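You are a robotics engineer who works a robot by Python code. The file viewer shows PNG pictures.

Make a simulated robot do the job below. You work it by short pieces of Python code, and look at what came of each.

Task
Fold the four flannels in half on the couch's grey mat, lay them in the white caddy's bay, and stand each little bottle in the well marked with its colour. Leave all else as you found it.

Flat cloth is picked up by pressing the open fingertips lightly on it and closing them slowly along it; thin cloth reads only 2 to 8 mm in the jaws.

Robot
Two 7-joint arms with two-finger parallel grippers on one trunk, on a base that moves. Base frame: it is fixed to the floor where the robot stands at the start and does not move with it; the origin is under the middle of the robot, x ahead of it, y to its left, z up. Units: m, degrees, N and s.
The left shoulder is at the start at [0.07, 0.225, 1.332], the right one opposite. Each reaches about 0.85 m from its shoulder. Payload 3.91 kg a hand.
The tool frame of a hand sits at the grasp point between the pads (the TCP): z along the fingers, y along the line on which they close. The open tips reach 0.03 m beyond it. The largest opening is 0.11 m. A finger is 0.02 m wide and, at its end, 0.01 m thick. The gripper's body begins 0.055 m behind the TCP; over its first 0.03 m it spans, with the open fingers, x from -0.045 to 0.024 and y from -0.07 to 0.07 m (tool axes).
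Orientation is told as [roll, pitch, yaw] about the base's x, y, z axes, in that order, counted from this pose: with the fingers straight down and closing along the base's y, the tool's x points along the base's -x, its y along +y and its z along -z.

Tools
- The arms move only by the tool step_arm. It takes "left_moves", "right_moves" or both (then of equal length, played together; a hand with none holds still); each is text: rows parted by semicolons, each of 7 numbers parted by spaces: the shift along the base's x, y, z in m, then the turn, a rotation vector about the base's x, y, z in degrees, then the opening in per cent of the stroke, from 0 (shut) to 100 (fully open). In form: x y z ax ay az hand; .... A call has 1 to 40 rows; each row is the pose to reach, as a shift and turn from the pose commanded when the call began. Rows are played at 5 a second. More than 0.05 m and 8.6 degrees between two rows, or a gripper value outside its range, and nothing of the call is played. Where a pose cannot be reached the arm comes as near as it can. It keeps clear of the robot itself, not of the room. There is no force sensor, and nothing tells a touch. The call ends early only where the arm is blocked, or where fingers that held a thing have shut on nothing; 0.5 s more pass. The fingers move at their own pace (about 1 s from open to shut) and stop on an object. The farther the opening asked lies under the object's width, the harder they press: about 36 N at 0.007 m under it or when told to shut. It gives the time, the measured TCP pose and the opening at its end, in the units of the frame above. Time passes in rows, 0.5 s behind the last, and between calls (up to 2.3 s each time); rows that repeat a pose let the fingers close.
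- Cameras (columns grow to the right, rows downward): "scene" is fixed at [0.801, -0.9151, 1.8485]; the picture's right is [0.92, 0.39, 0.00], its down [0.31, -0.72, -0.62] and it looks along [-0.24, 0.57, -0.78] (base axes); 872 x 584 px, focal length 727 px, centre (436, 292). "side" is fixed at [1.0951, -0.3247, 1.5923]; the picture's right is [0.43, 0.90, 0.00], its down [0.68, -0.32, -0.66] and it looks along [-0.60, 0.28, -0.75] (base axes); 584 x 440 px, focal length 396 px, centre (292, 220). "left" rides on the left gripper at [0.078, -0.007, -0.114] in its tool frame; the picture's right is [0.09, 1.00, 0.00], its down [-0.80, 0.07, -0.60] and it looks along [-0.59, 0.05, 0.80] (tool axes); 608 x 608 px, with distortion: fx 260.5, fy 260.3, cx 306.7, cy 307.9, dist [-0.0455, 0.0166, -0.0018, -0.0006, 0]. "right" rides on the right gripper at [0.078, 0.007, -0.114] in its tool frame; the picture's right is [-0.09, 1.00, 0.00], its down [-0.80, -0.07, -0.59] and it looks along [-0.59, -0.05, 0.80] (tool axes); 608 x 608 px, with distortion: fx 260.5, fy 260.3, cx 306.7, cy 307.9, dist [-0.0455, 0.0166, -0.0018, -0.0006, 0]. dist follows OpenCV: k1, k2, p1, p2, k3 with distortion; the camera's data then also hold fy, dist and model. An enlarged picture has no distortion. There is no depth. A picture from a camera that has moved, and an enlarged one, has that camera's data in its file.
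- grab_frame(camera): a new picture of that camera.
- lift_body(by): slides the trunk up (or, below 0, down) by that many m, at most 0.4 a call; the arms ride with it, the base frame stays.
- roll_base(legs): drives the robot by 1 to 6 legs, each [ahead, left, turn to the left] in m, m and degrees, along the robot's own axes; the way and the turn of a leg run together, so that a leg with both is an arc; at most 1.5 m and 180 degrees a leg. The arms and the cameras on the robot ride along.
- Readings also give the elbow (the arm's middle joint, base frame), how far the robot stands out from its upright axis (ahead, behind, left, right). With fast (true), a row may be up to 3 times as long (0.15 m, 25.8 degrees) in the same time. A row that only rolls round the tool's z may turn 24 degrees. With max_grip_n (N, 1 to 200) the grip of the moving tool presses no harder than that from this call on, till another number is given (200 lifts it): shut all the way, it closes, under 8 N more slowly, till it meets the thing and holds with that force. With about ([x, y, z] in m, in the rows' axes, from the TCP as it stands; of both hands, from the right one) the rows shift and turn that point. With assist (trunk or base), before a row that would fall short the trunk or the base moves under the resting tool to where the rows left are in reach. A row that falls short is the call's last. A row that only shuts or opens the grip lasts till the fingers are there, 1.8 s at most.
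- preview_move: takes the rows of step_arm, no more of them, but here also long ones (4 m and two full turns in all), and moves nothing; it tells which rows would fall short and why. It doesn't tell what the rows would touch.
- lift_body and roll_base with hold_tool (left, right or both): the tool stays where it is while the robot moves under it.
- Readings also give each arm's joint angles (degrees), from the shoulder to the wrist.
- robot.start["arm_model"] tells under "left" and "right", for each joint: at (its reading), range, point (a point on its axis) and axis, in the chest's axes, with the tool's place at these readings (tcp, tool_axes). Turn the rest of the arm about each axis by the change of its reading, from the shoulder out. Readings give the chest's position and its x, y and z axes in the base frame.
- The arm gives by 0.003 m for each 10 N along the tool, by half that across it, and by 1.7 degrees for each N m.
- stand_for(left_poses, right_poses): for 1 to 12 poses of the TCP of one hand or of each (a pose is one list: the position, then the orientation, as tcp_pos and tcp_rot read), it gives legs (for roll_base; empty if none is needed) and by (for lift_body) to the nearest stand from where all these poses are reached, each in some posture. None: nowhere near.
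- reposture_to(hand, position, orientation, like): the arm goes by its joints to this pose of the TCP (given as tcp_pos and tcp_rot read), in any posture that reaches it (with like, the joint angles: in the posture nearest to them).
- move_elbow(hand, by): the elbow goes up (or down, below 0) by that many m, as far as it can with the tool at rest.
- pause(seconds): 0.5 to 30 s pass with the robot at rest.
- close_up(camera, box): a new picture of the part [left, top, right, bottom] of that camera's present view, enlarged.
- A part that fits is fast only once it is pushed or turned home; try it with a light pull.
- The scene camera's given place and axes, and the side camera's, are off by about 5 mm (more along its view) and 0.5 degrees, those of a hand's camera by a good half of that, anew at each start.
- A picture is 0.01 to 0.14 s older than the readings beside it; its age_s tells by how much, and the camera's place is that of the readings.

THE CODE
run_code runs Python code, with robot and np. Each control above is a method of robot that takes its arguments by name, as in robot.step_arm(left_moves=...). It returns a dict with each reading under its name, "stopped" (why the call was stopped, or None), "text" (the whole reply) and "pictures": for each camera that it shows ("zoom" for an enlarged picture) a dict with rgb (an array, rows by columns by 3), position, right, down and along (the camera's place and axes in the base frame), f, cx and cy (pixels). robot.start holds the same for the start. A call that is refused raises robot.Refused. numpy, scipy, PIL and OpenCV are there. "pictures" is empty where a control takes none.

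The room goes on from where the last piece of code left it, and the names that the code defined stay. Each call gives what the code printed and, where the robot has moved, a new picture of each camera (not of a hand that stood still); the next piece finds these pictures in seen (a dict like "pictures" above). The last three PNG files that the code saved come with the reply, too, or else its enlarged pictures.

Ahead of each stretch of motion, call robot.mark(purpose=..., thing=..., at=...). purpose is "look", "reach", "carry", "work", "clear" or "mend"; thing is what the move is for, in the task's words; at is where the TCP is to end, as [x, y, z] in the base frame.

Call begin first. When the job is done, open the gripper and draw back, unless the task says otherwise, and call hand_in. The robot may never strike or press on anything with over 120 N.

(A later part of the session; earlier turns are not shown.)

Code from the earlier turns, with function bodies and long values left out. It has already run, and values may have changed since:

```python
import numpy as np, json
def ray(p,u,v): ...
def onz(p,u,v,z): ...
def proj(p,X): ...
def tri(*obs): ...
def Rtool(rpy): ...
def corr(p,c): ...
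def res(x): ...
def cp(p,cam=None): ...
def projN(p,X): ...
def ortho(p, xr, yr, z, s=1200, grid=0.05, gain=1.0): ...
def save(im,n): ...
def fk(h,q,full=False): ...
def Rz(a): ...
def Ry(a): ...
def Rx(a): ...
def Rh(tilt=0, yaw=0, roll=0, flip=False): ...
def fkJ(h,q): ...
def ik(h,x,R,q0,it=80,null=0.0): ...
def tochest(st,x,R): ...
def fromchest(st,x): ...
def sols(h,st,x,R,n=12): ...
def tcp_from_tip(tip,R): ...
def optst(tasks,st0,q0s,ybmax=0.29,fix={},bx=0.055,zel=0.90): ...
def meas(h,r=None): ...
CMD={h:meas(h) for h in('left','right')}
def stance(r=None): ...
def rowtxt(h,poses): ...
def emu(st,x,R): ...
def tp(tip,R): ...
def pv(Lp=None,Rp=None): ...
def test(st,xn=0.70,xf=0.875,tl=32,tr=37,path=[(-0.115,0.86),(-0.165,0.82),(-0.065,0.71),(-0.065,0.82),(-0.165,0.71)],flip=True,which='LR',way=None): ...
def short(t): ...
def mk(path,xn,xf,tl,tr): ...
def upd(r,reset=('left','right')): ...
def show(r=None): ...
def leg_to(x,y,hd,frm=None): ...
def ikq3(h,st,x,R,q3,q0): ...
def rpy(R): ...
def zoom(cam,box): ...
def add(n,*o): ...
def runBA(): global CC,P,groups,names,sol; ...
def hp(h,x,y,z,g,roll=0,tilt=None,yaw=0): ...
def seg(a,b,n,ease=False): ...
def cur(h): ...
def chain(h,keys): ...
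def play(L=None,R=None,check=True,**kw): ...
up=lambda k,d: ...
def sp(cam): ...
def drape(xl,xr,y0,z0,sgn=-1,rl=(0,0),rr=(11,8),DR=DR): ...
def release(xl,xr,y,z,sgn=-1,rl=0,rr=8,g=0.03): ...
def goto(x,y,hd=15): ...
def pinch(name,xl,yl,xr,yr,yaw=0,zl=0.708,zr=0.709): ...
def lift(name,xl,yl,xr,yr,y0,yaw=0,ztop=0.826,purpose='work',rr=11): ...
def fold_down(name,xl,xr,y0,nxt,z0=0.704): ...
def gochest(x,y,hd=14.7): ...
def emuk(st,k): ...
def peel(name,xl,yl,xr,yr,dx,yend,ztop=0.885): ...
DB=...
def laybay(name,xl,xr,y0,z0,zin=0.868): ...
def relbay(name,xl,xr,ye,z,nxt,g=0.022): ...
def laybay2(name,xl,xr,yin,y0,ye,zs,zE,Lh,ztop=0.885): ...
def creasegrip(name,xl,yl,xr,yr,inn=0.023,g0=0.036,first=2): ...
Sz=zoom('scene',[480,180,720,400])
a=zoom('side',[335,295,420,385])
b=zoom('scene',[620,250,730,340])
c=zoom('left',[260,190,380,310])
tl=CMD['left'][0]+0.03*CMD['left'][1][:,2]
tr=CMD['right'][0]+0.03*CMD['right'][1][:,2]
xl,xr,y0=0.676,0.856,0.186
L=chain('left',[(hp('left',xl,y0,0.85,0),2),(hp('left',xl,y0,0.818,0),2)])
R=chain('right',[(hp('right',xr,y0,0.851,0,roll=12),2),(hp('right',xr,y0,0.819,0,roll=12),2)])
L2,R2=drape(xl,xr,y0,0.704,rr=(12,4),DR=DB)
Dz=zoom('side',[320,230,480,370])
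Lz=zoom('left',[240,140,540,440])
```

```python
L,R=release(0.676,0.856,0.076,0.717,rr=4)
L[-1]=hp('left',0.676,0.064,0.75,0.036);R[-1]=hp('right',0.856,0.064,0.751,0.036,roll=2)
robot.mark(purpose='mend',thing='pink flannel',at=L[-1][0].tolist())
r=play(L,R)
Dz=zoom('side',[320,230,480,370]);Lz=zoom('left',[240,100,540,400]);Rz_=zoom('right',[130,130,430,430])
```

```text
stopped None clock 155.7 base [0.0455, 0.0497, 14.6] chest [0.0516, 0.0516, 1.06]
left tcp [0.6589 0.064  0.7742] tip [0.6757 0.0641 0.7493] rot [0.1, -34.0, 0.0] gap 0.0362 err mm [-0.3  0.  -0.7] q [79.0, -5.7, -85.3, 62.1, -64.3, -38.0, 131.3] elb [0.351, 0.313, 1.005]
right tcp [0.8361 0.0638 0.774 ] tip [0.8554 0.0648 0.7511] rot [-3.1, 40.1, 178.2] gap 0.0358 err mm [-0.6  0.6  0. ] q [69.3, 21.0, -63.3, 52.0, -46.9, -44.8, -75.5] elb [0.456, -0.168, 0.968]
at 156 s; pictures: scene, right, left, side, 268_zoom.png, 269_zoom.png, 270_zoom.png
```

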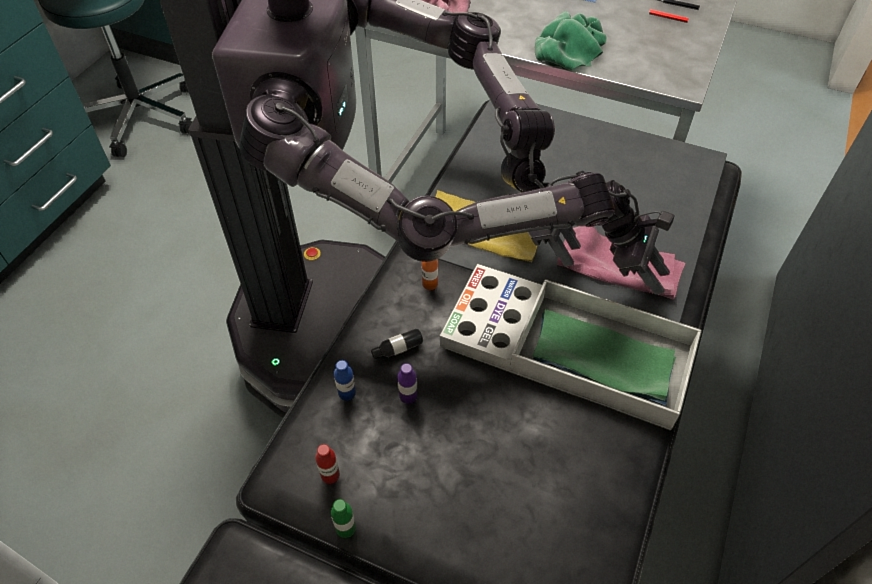

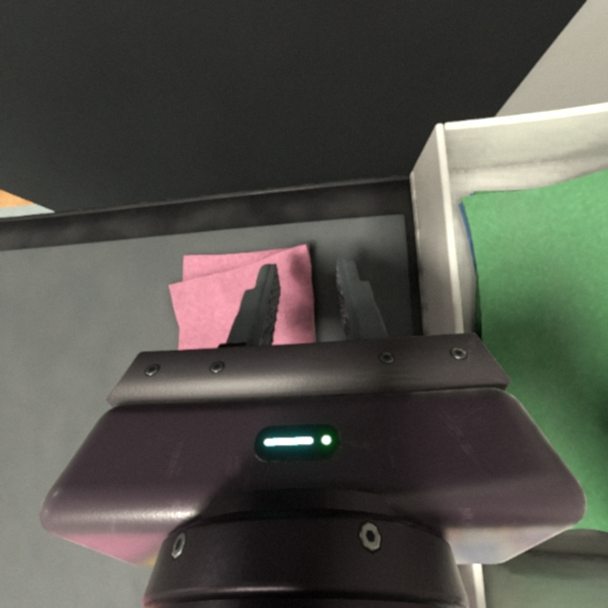

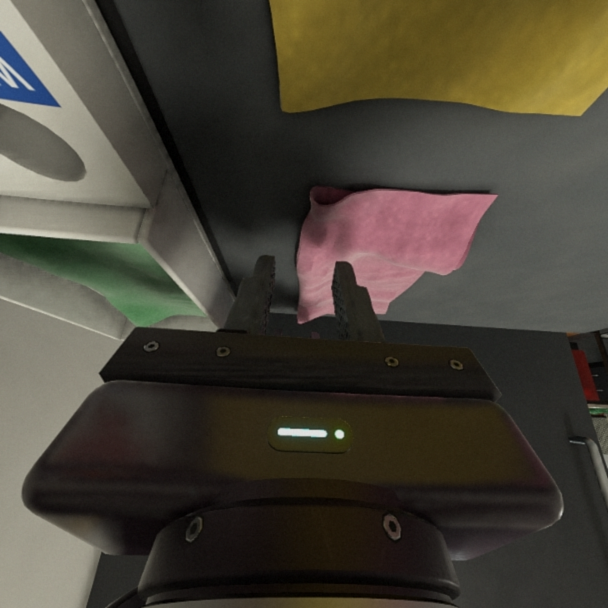

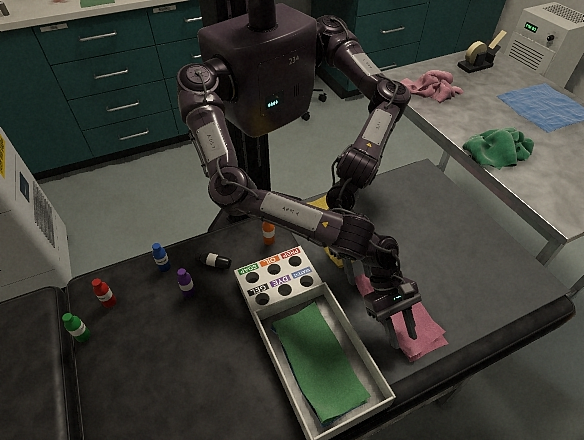

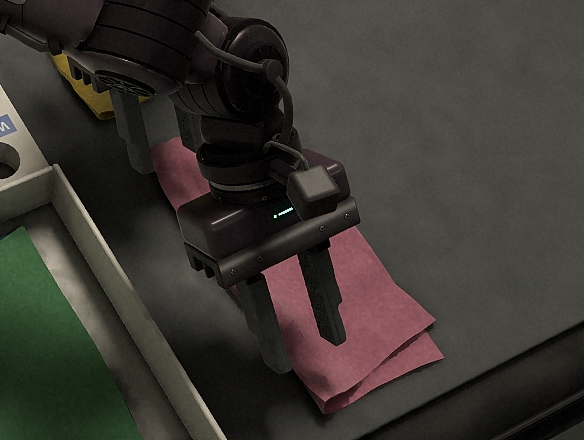

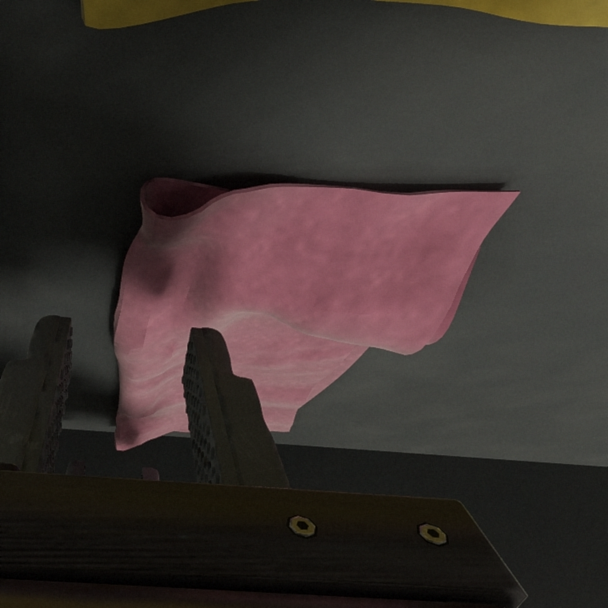

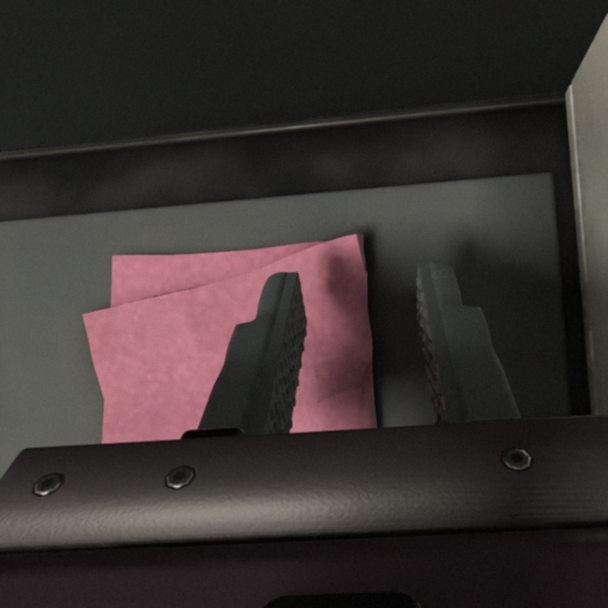

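```python
Sz=zoom('scene',[550,205,700,305])
a=ortho(cp(Rz_),(0.78,0.93),(0.02,0.24),0.711,s=3000,grid=0.02,gain=1.2)
b=ortho(cp(Lz),(0.60,0.80),(0.02,0.24),0.711,s=3000,grid=0.02,gain=2)
save(np.vstack([a,b]),'a.png');save(np.clip(Sz['rgb']*1.4,0,255).astype('u1'),'b.png')
```

```text
at 156 s; pictures: a.png, b.png
```

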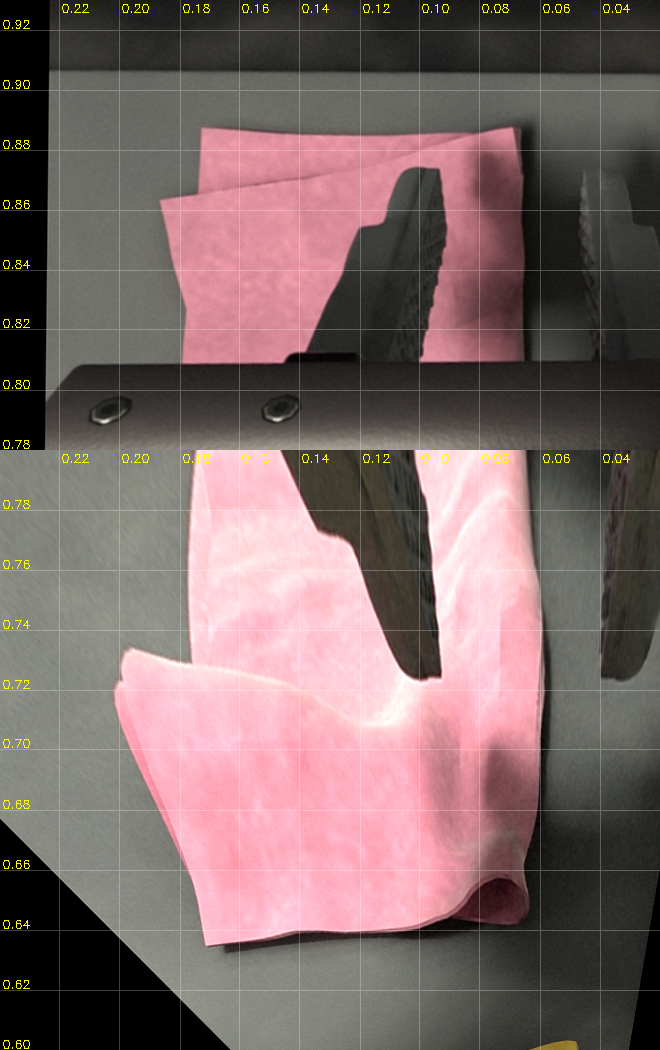

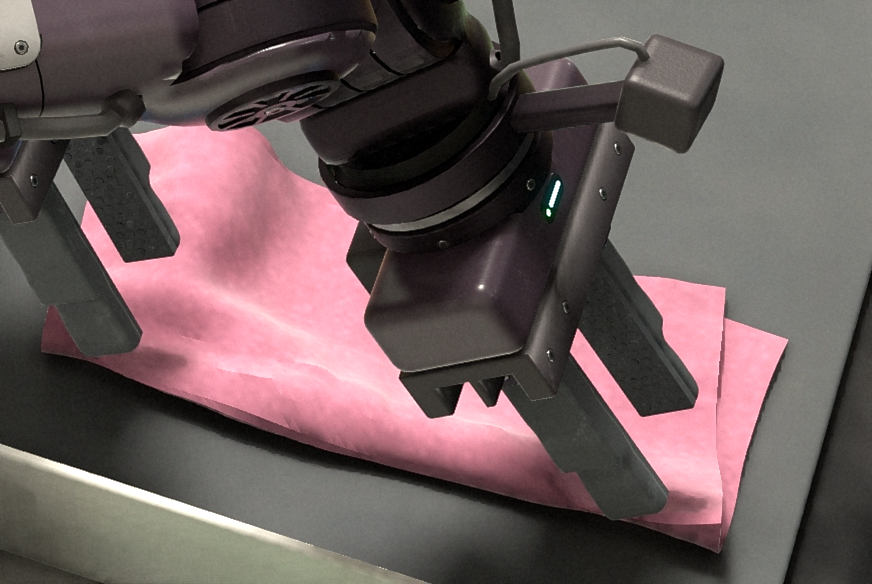

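```python
g=0.03;y=0.146
L=chain('left',[(hp('left',0.658,0.12,0.752,g),2),(hp('left',0.656,y,0.735,g),1),(hp('left',0.656,y,0.7095,g),3,True),(hp('left',0.650,y,0.7095,g),5),(hp('left',0.650,y-0.004,0.725,g),1),(hp('left',0.66,0.125,0.75,g),1),(hp('left',0.672,0.07,0.75,0.036),2)])
R=chain('right',[(hp('right',0.84,0.12,0.752,g),2),(hp('right',0.838,y,0.735,g),1),(hp('right',0.838,y,0.7108,g),3,True),(hp('right',0.863,y-0.003,0.7108,g),5),(hp('right',0.863,y-0.006,0.726,g),1),(hp('right',0.86,0.125,0.751,g),1),(hp('right',0.856,0.07,0.751,0.036,roll=2),2)])
robot.mark(purpose='mend',thing='pink flannel',at=L[10][0].tolist())
r=play(L,R)
Sz=zoom('scene',[550,205,700,305]);Lz=zoom('left',[240,100,540,400]);Rz_=zoom('right',[130,130,430,430])
a=ortho(cp(Rz_),(0.78,0.93),(0.02,0.24),0.711,s=3000,grid=0.02,gain=1.2)
b=ortho(cp(Lz),(0.60,0.80),(0.02,0.24),0.711,s=3000,grid=0.02,gain=2)
save(np.vstack([a,b]),'a.png');save(np.clip(Sz['rgb']*1.4,0,255).astype('u1'),'b.png')
```

```text
stopped None clock 159.2 base [0.0455, 0.0496, 14.6] chest [0.0515, 0.0511, 1.0597]
left tcp [0.6546 0.069  0.7752] tip [0.6713 0.069  0.7503] rot [0.1, -33.9, -0.1] gap 0.0362 err mm [-0.6 -1.   0.3] q [79.4, -4.3, -85.7, 64.3, -65.0, -37.6, 132.6] elb [0.35, 0.32, 1.0071]
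right tcp [0.8364 0.0691 0.7746] tip [0.8557 0.07   0.7517] rot [-2.7, 40.1, 178.4] gap 0.0358 err mm [-0.3 -0.1  0.6] q [70.5, 20.0, -64.9, 50.7, -47.3, -44.2, -74.4] elb [0.458, -0.162, 0.972]
at 159 s; pictures: scene, right, left, side, a.png, b.png
```

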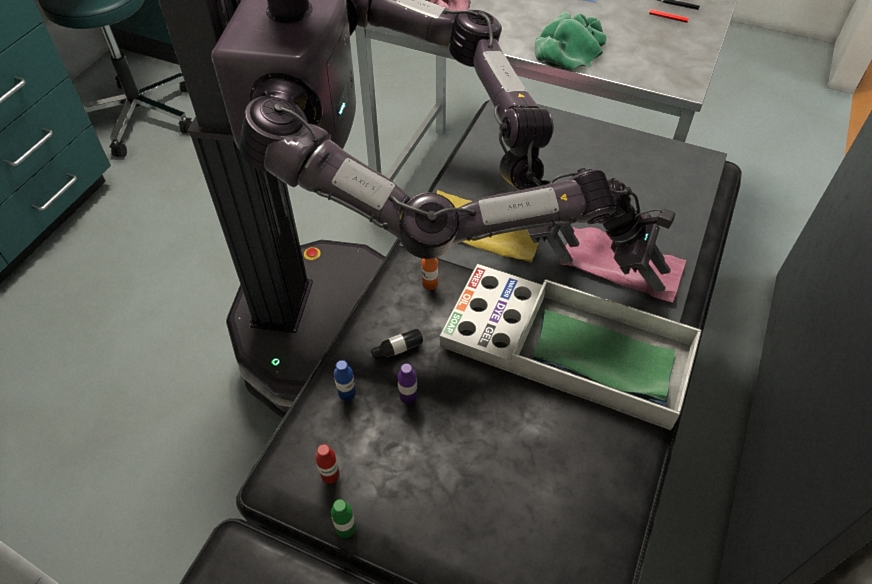

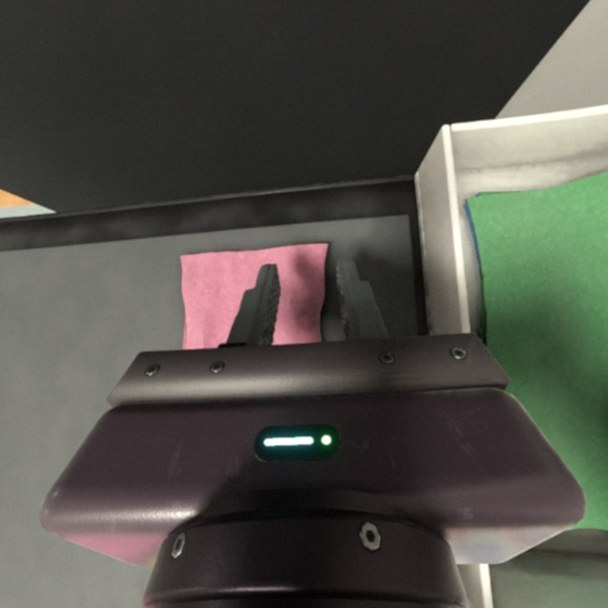

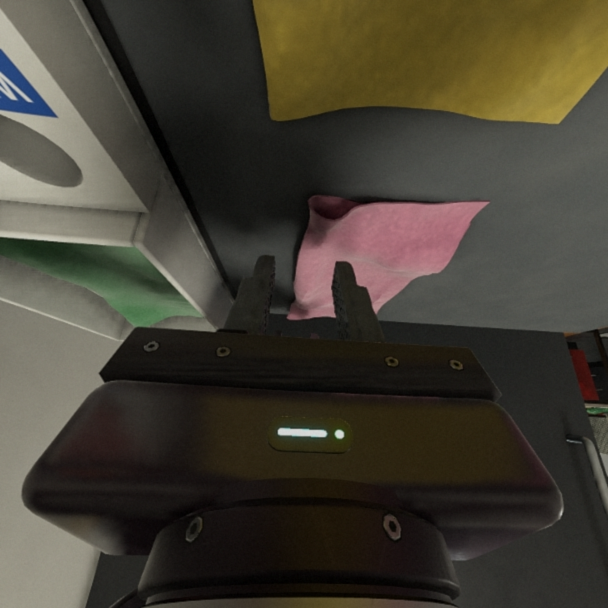

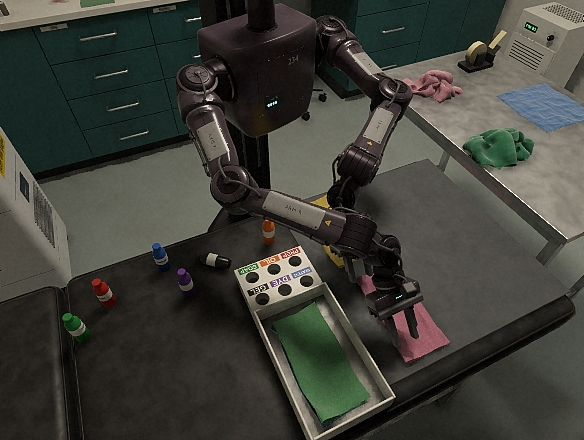

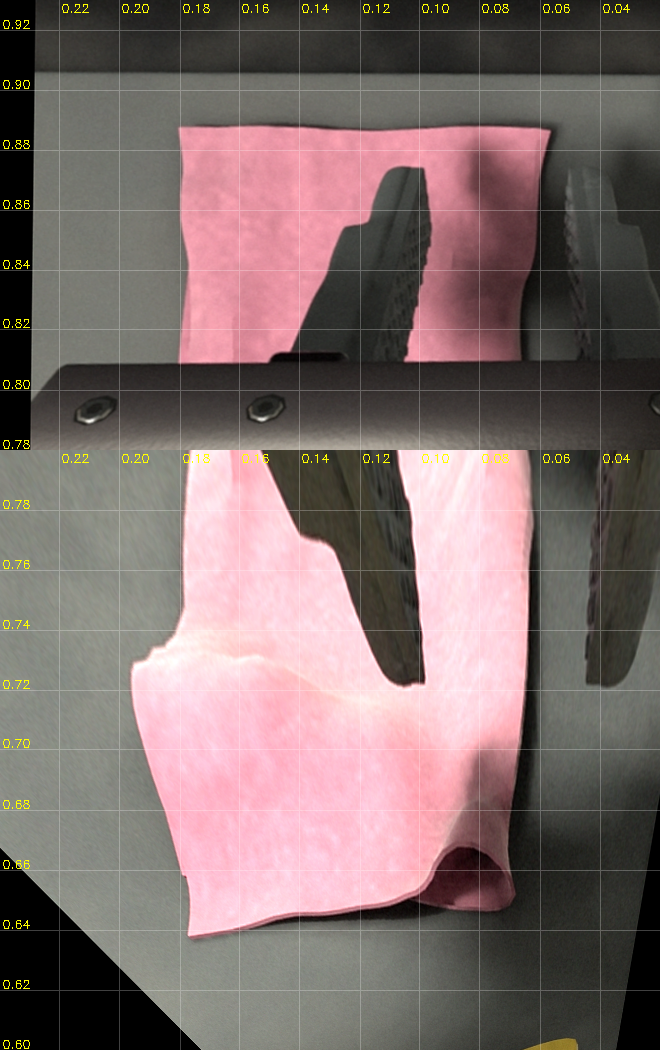

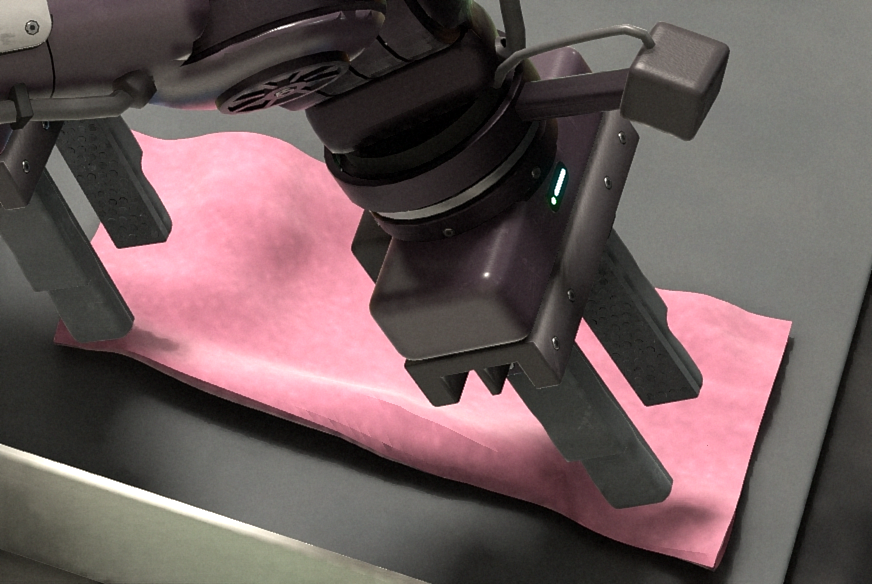

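```python
def creasegrip(name,xl,yl,xr,yr,inn=0.020,g0=0.034,first=2,purpose='reach'):
    def k(h,x,yc,z,g,ro): return hp(h,x,yc+inn-max(g,0.004)/2,z,g,roll=ro)
    gl=k('left',xl,yl,0.7087,g0,3);gr=k('right',xr,yr,0.7099,g0,3)
    robot.mark(purpose=purpose,thing=name,at=gl[0].tolist())
    play(chain('left',[(up(gl,0.018),first),(gl,4,True)]),chain('right',[(up(gr,0.018),first),(gr,4,True)]))
    gs_=[0.030,0.026,0.022,0.018,0.0145,0.011,0.007,0.0,0.0,0.0]
    L=[k('left',xl,yl,0.7087,g,3) for g in gs_];R=[k('right',xr,yr,0.7099,g,3) for g in gs_]
    return play(L,R)
r=creasegrip('pink flannel',0.677,0.069,0.852,0.0605,first=1,purpose='mend')
Sz=zoom('scene',[550,205,700,305]);Lz=zoom('left',[220,140,520,440]);Rz_=zoom('right',[130,130,430,430])
```

```text
stopped None clock 160.9 base [0.0455, 0.0497, 14.6] chest [0.0506, 0.0514, 1.0597]
left tcp [0.6602 0.0702 0.7347] tip [0.6771 0.0715 0.7099] rot [3.6, -34.2, -2.0] gap 0.0331 err mm [-0.  -0.5  1.2] q [76.6, -7.0, -89.8, 58.7, -59.6, -38.9, 128.2] elb [0.349, 0.305, 0.991]
right tcp [0.8325 0.0623 0.7338] tip [0.8519 0.0636 0.7109] rot [-4.1, 40.2, 177.4] gap 0.0331 err mm [-0.2  0.   1. ] q [67.1, 21.0, -67.6, 50.6, -41.2, -41.4, -75.6] elb [0.452, -0.168, 0.955]
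stopped None clock 163.0 base [0.0455, 0.0496, 14.6] chest [0.0496, 0.0507, 1.0597]
left tcp [0.6593 0.0829 0.7353] tip [0.6763 0.0841 0.7106] rot [3.4, -34.4, -2.1] gap 0.0023 err mm [-0.9 -2.8  1.8] q [76.5, -4.2, -89.7, 61.3, -59.2, -38.8, 127.8] elb [0.347, 0.319, 0.991]
right tcp [0.8323 0.0756 0.7361] tip [0.8516 0.0767 0.7132] rot [-3.6, 40.0, 177.6] gap 0.0016 err mm [-0.4 -1.7  3.3] q [67.9, 18.2, -67.7, 47.7, -41.3, -42.1, -75.9] elb [0.453, -0.153, 0.958]
at 163 s; pictures: scene, right, left, side, 283_zoom.png, 284_zoom.png, 285_zoom.png
```

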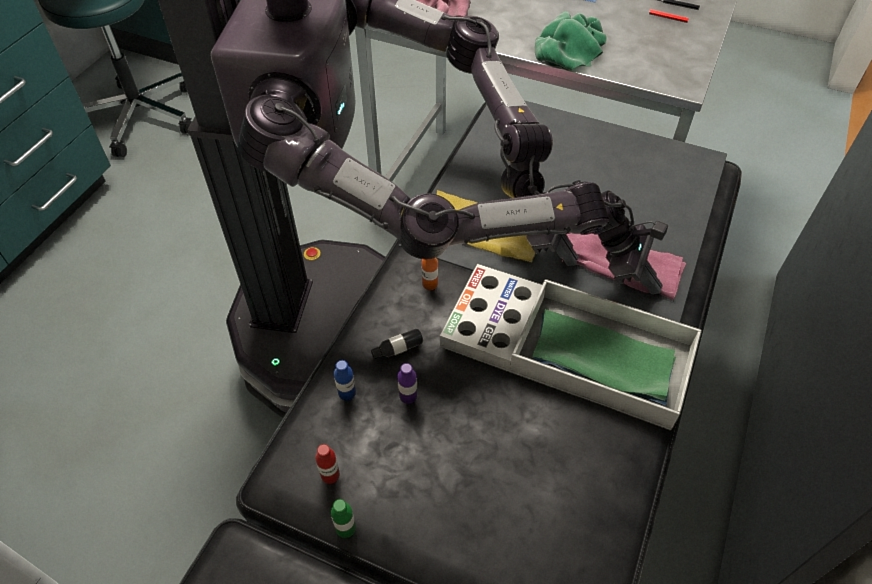

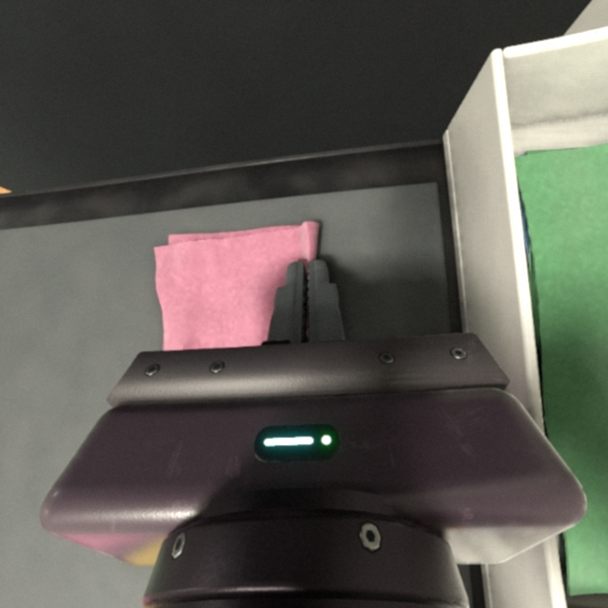

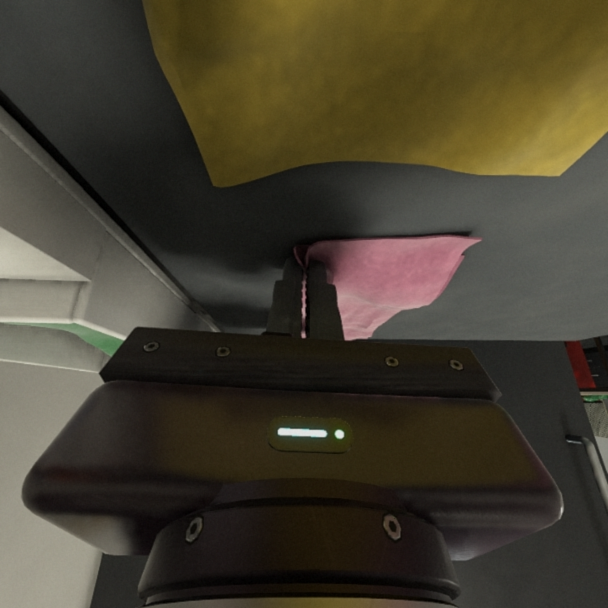

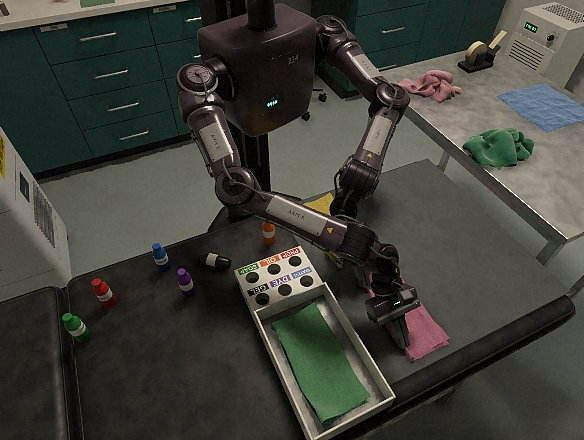

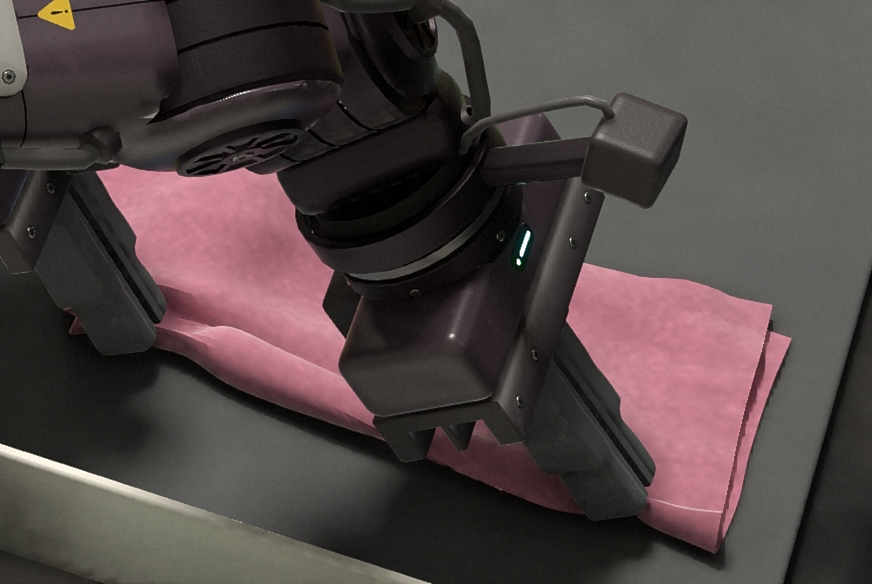

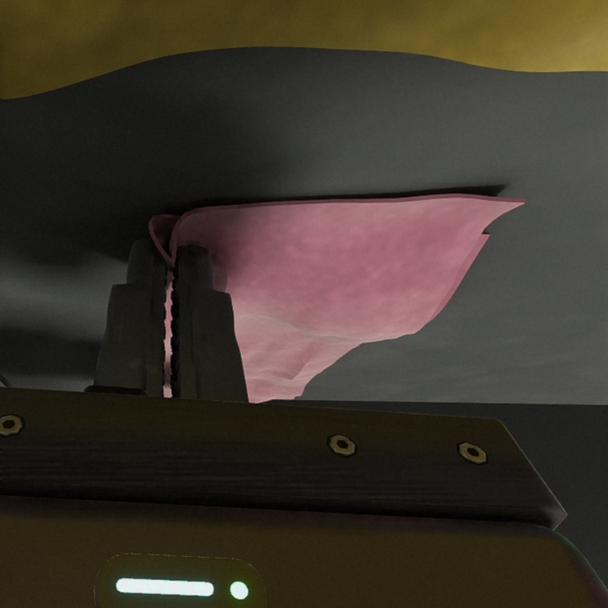

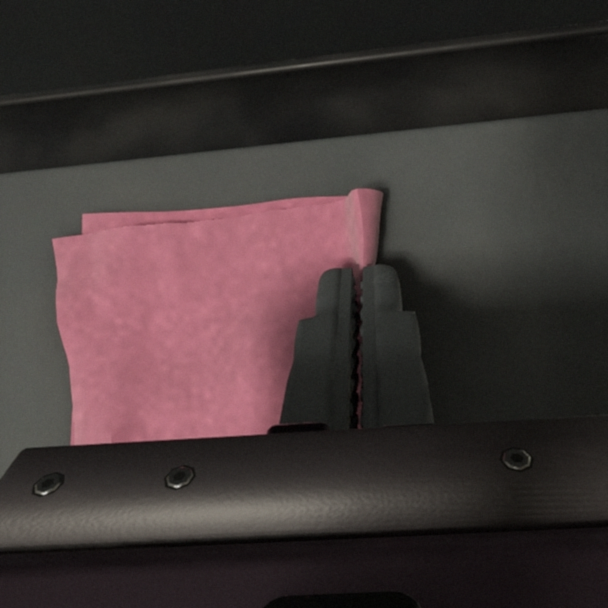

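```python
def peel(name,xl,yl,xr,yr,dx,yend,ztop=0.89,spread=0.0):
    K=[(0.06,0.727,0.0,2),(0.28,0.760,0.05,2),(0.58,0.797,0.2,2),(0.85,0.832,0.5,2),(0.98,0.863,0.85,2),(1.0,ztop,1,2)]
    L=chain('left',[(hp('left',xl+dx*u-spread*t,yl+(yend-yl)*t,z,0,roll=3*(1-t)),n) for t,z,u,n in K])
    R=chain('right',[(hp('right',xr+dx*u,yr+(yend-yr)*t,z+0.001,0,roll=3+9*t),n) for t,z,u,n in K])
    robot.mark(purpose='carry',thing=name,at=L[-1][0].tolist())
    r=play(L,R)
    assert min(r['left_finger_gap'],r['right_finger_gap'])>0.001
    return r
r=peel('pink flannel',0.677,0.087,0.852,0.0785,0.031,0.172,spread=0.004)
Sz=zoom('scene',[520,120,740,300]);Lz=zoom('left',[180,50,440,310]);Dz=zoom('side',[370,220,520,360])
```

```text
stopped None clock 165.9 base [0.0455, 0.0497, 14.6] chest [0.0515, 0.0528, 1.0604]
left tcp [0.6883 0.1721 0.9157] tip [0.705  0.1722 0.8908] rot [0.1, -33.9, 0.1] gap 0.0023 err mm [1.1 0.1 0.8] q [92.2, 6.2, -76.1, 65.2, -77.5, -27.1, 127.9] elb [0.343, 0.375, 1.077]
right tcp [0.8652 0.1693 0.9139] tip [0.8844 0.174  0.8914] rot [-15.3, 38.9, 170.3] gap 0.0014 err mm [1.5 2.1 0.4] q [88.4, -1.3, -53.9, 18.3, -48.5, -40.0, -81.8] elb [0.455, -0.05, 1.0641]
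at 166 s; pictures: scene, right, left, side, 289_zoom.png, 290_zoom.png, 291_zoom.png
```

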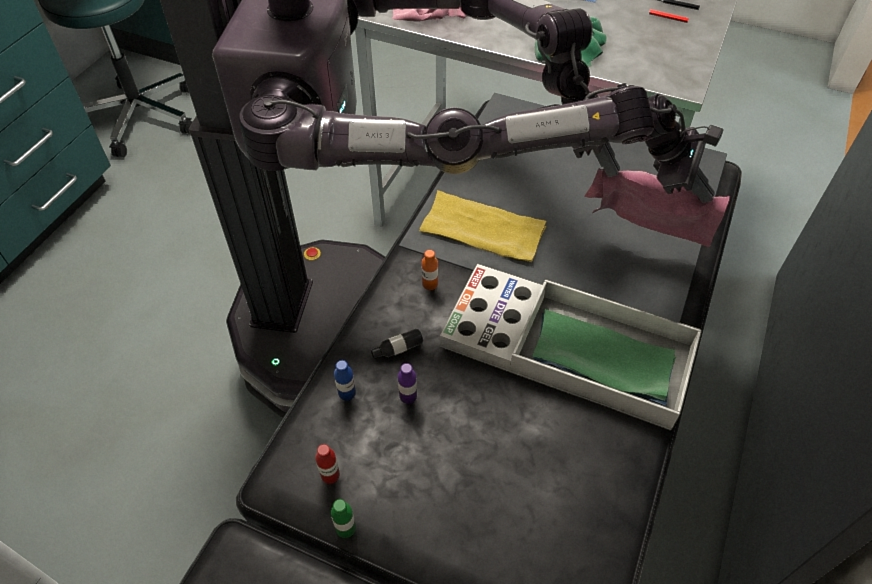

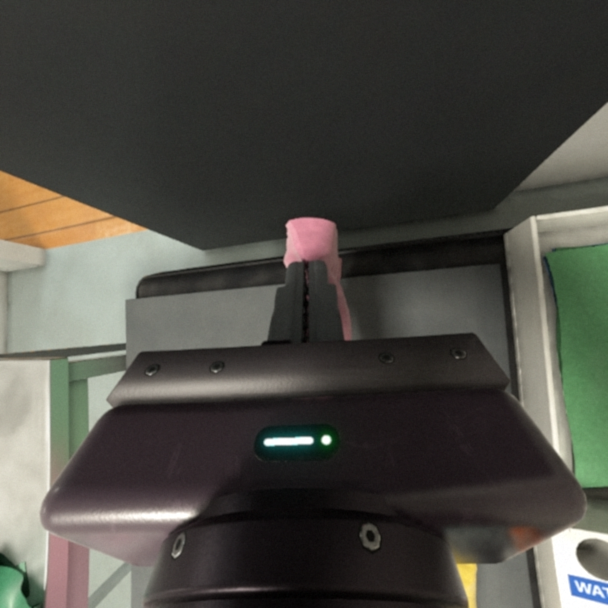

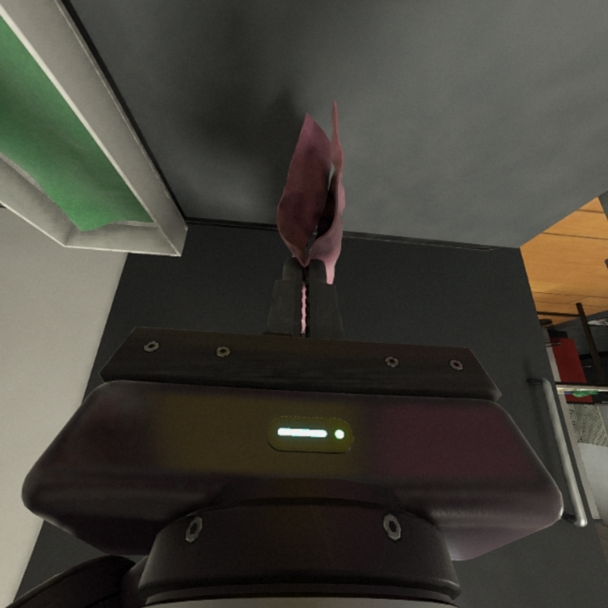

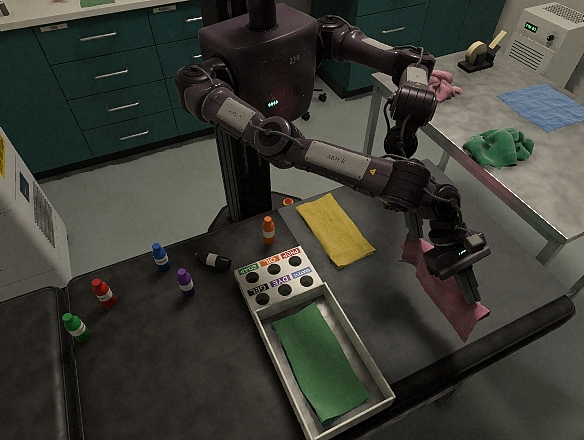

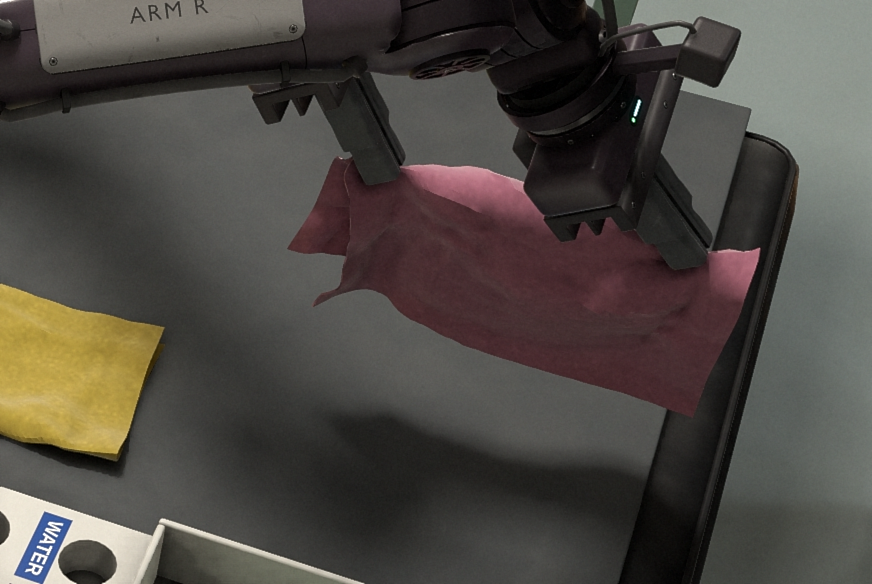

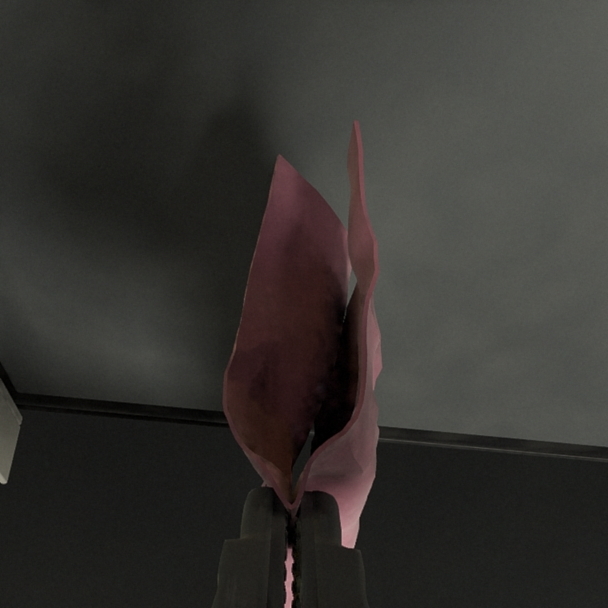

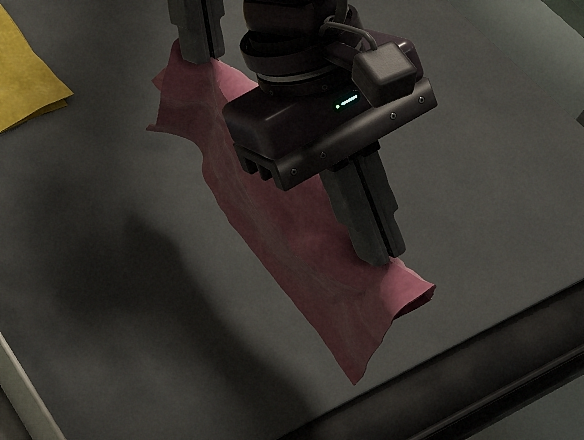

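```python
print('lower near',tri((cp(Sz),314,306),(cp(Lz),279,154),(cp(Dz),146,129)),'upper near',tri((cp(Sz),288,249),(cp(Lz),356,121),(cp(Dz),151,82)))
print('far low',tri((cp(Sz),693,416),(cp(Dz),355,385)),'far top',tri((cp(Sz),759,249),(cp(Dz),435,286)))
o,d=ray(cp(Sz),480,352);print('mid low',o+d*(0.172-o[1])/d[1])
```

```text
lower near (array([0.6831, 0.1632, 0.7772]), [0.0013, 0.0016, 0.0024]) upper near (array([0.6577, 0.1822, 0.7992]), [0.0005, 0.0006, 0.001])
far low (array([0.9195, 0.1723, 0.7683]), [0.002, 0.002]) far top (array([0.9178, 0.1819, 0.8991]), [0.0009, 0.0009])
mid low [0.7891 0.172  0.7686]
at 166 s; pictures: none, as the robot has not moved
```

```python
robot.mark(purpose='carry',thing='pink flannel',at=hp('left',0.707,-0.06,0.89,0)[0].tolist())
r=gochest(0.051,-0.180,14.9)
Sz=zoom('scene',[510,270,710,430]);Dz=zoom('side',[250,290,410,430]);Lz=zoom('left',[130,10,400,280])
```

```text
stopped None clock 168.7 base [0.0433, -0.1799, 14.8] chest [0.0507, -0.1794, 1.0604]
left tcp [ 0.6863 -0.0574  0.9149] tip [ 0.703  -0.0572  0.89  ] rot [0.2, -33.9, 0.3] gap 0.0023 err mm [0. 0. 0.] q [92.2, 6.3, -76.1, 65.5, -77.5, -27.2, 128.1] elb [0.341, 0.146, 1.077]
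right tcp [ 0.8631 -0.0599  0.9139] tip [ 0.8823 -0.0551  0.8914] rot [-15.3, 38.9, 170.4] gap 0.0014 err mm [0. 0. 0.] q [88.2, -0.9, -54.1, 19.4, -48.9, -40.2, -81.1] elb [0.455, -0.282, 1.063]
at 169 s; pictures: scene, right, left, side, 294_zoom.png, 295_zoom.png, 296_zoom.png
```

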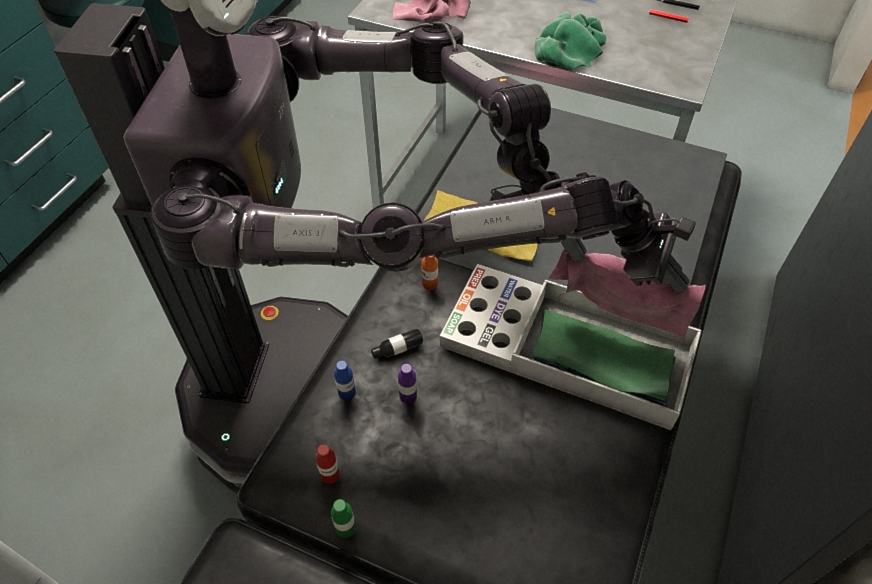

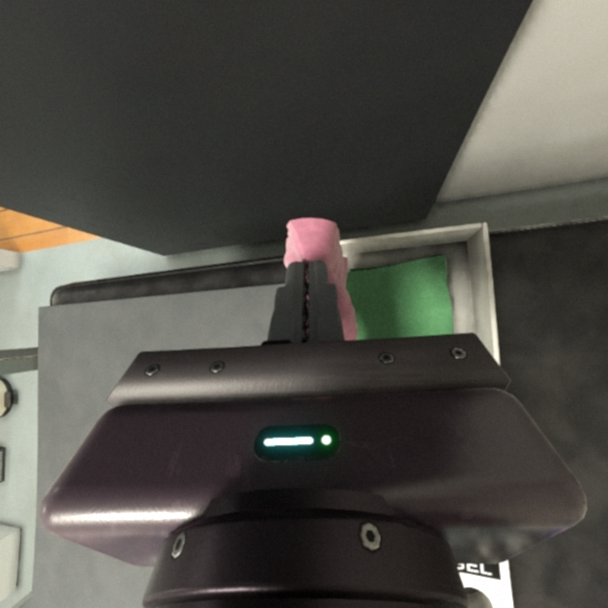

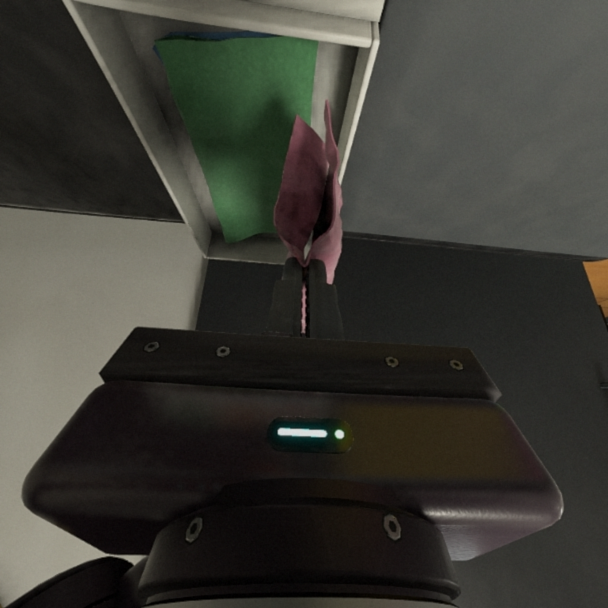

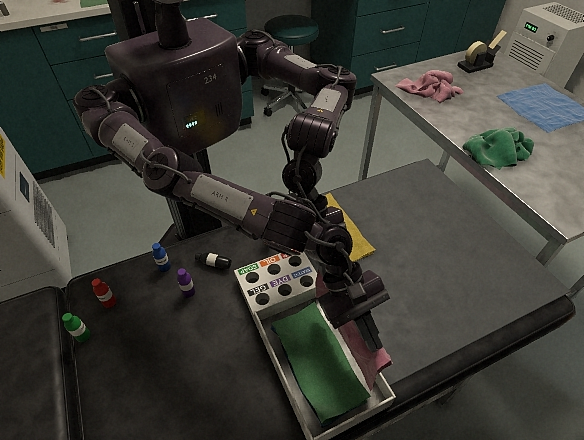

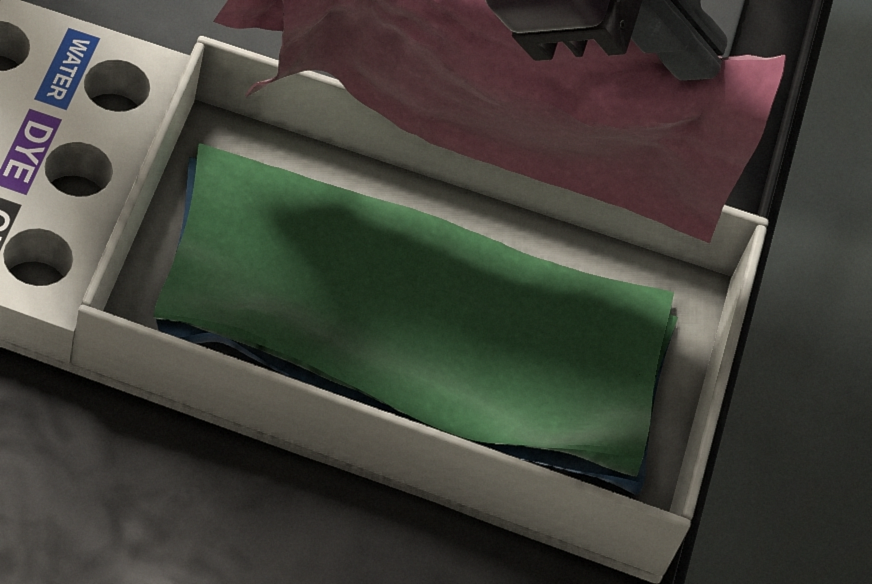

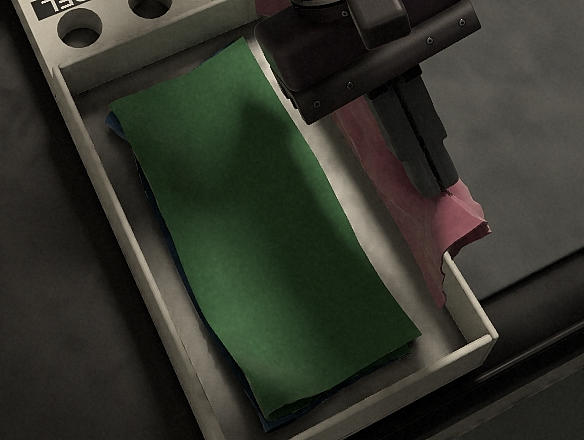

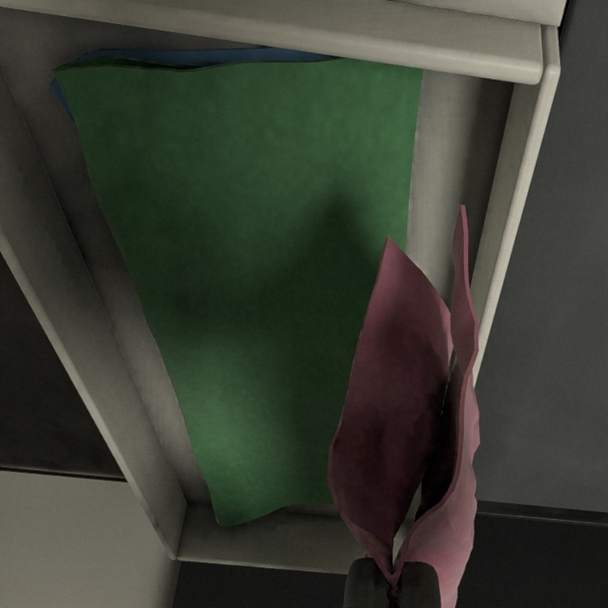

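```python
h1=tri((cp(Sz),156,316),(cp(Dz),111,102),(cp(Lz),55,70));h2=tri((cp(Sz),672,292),(cp(Dz),420,335));h3=tri((cp(Sz),640,470),(cp(Dz),266,415),(cp(Lz),222,525))
print(h1,h2,h3)
assert max(h1[0][2],h3[0][2])<0.737
r=laybay2('pink flannel',0.709,0.888,-0.060,-0.051,-0.160,0.713,0.741,0.117,ztop=0.885)
Sz=zoom('scene',[480,240,720,440]);Dz=zoom('side',[230,260,430,440])
```

```text
(array([ 0.6752, -0.1774,  0.7239]), [0.0016, 0.0017, 0.0002]) (array([ 0.9134, -0.0544,  0.712 ]), [0.0003, 0.0003]) (array([ 0.9186, -0.1747,  0.7335]), [0.003, 0.0016, 0.0039])
stopped None clock 174.0 base [0.0433, -0.18, 14.8] chest [0.0508, -0.1801, 1.0606]
left tcp [ 0.6925 -0.1604  0.7657] tip [ 0.7092 -0.1603  0.7408] rot [0.3, -33.8, -0.2] gap 0.0023 err mm [ 0.3 -0.4 -0.2] q [79.3, -9.7, -86.3, 50.4, -58.9, -33.7, 123.0] elb [0.35, 0.061, 1.008]
right tcp [ 0.8666 -0.1623  0.7643] tip [ 0.8858 -0.1617  0.7413] rot [-1.7, 39.9, 179.1] gap 0.0014 err mm [-2.1 -1.9 -0.7] q [71.9, 13.5, -62.9, 35.6, -40.7, -40.7, -85.4] elb [0.458, -0.357, 0.977]
at 174 s; pictures: scene, right, left, side, 300_zoom.png, 301_zoom.png
```

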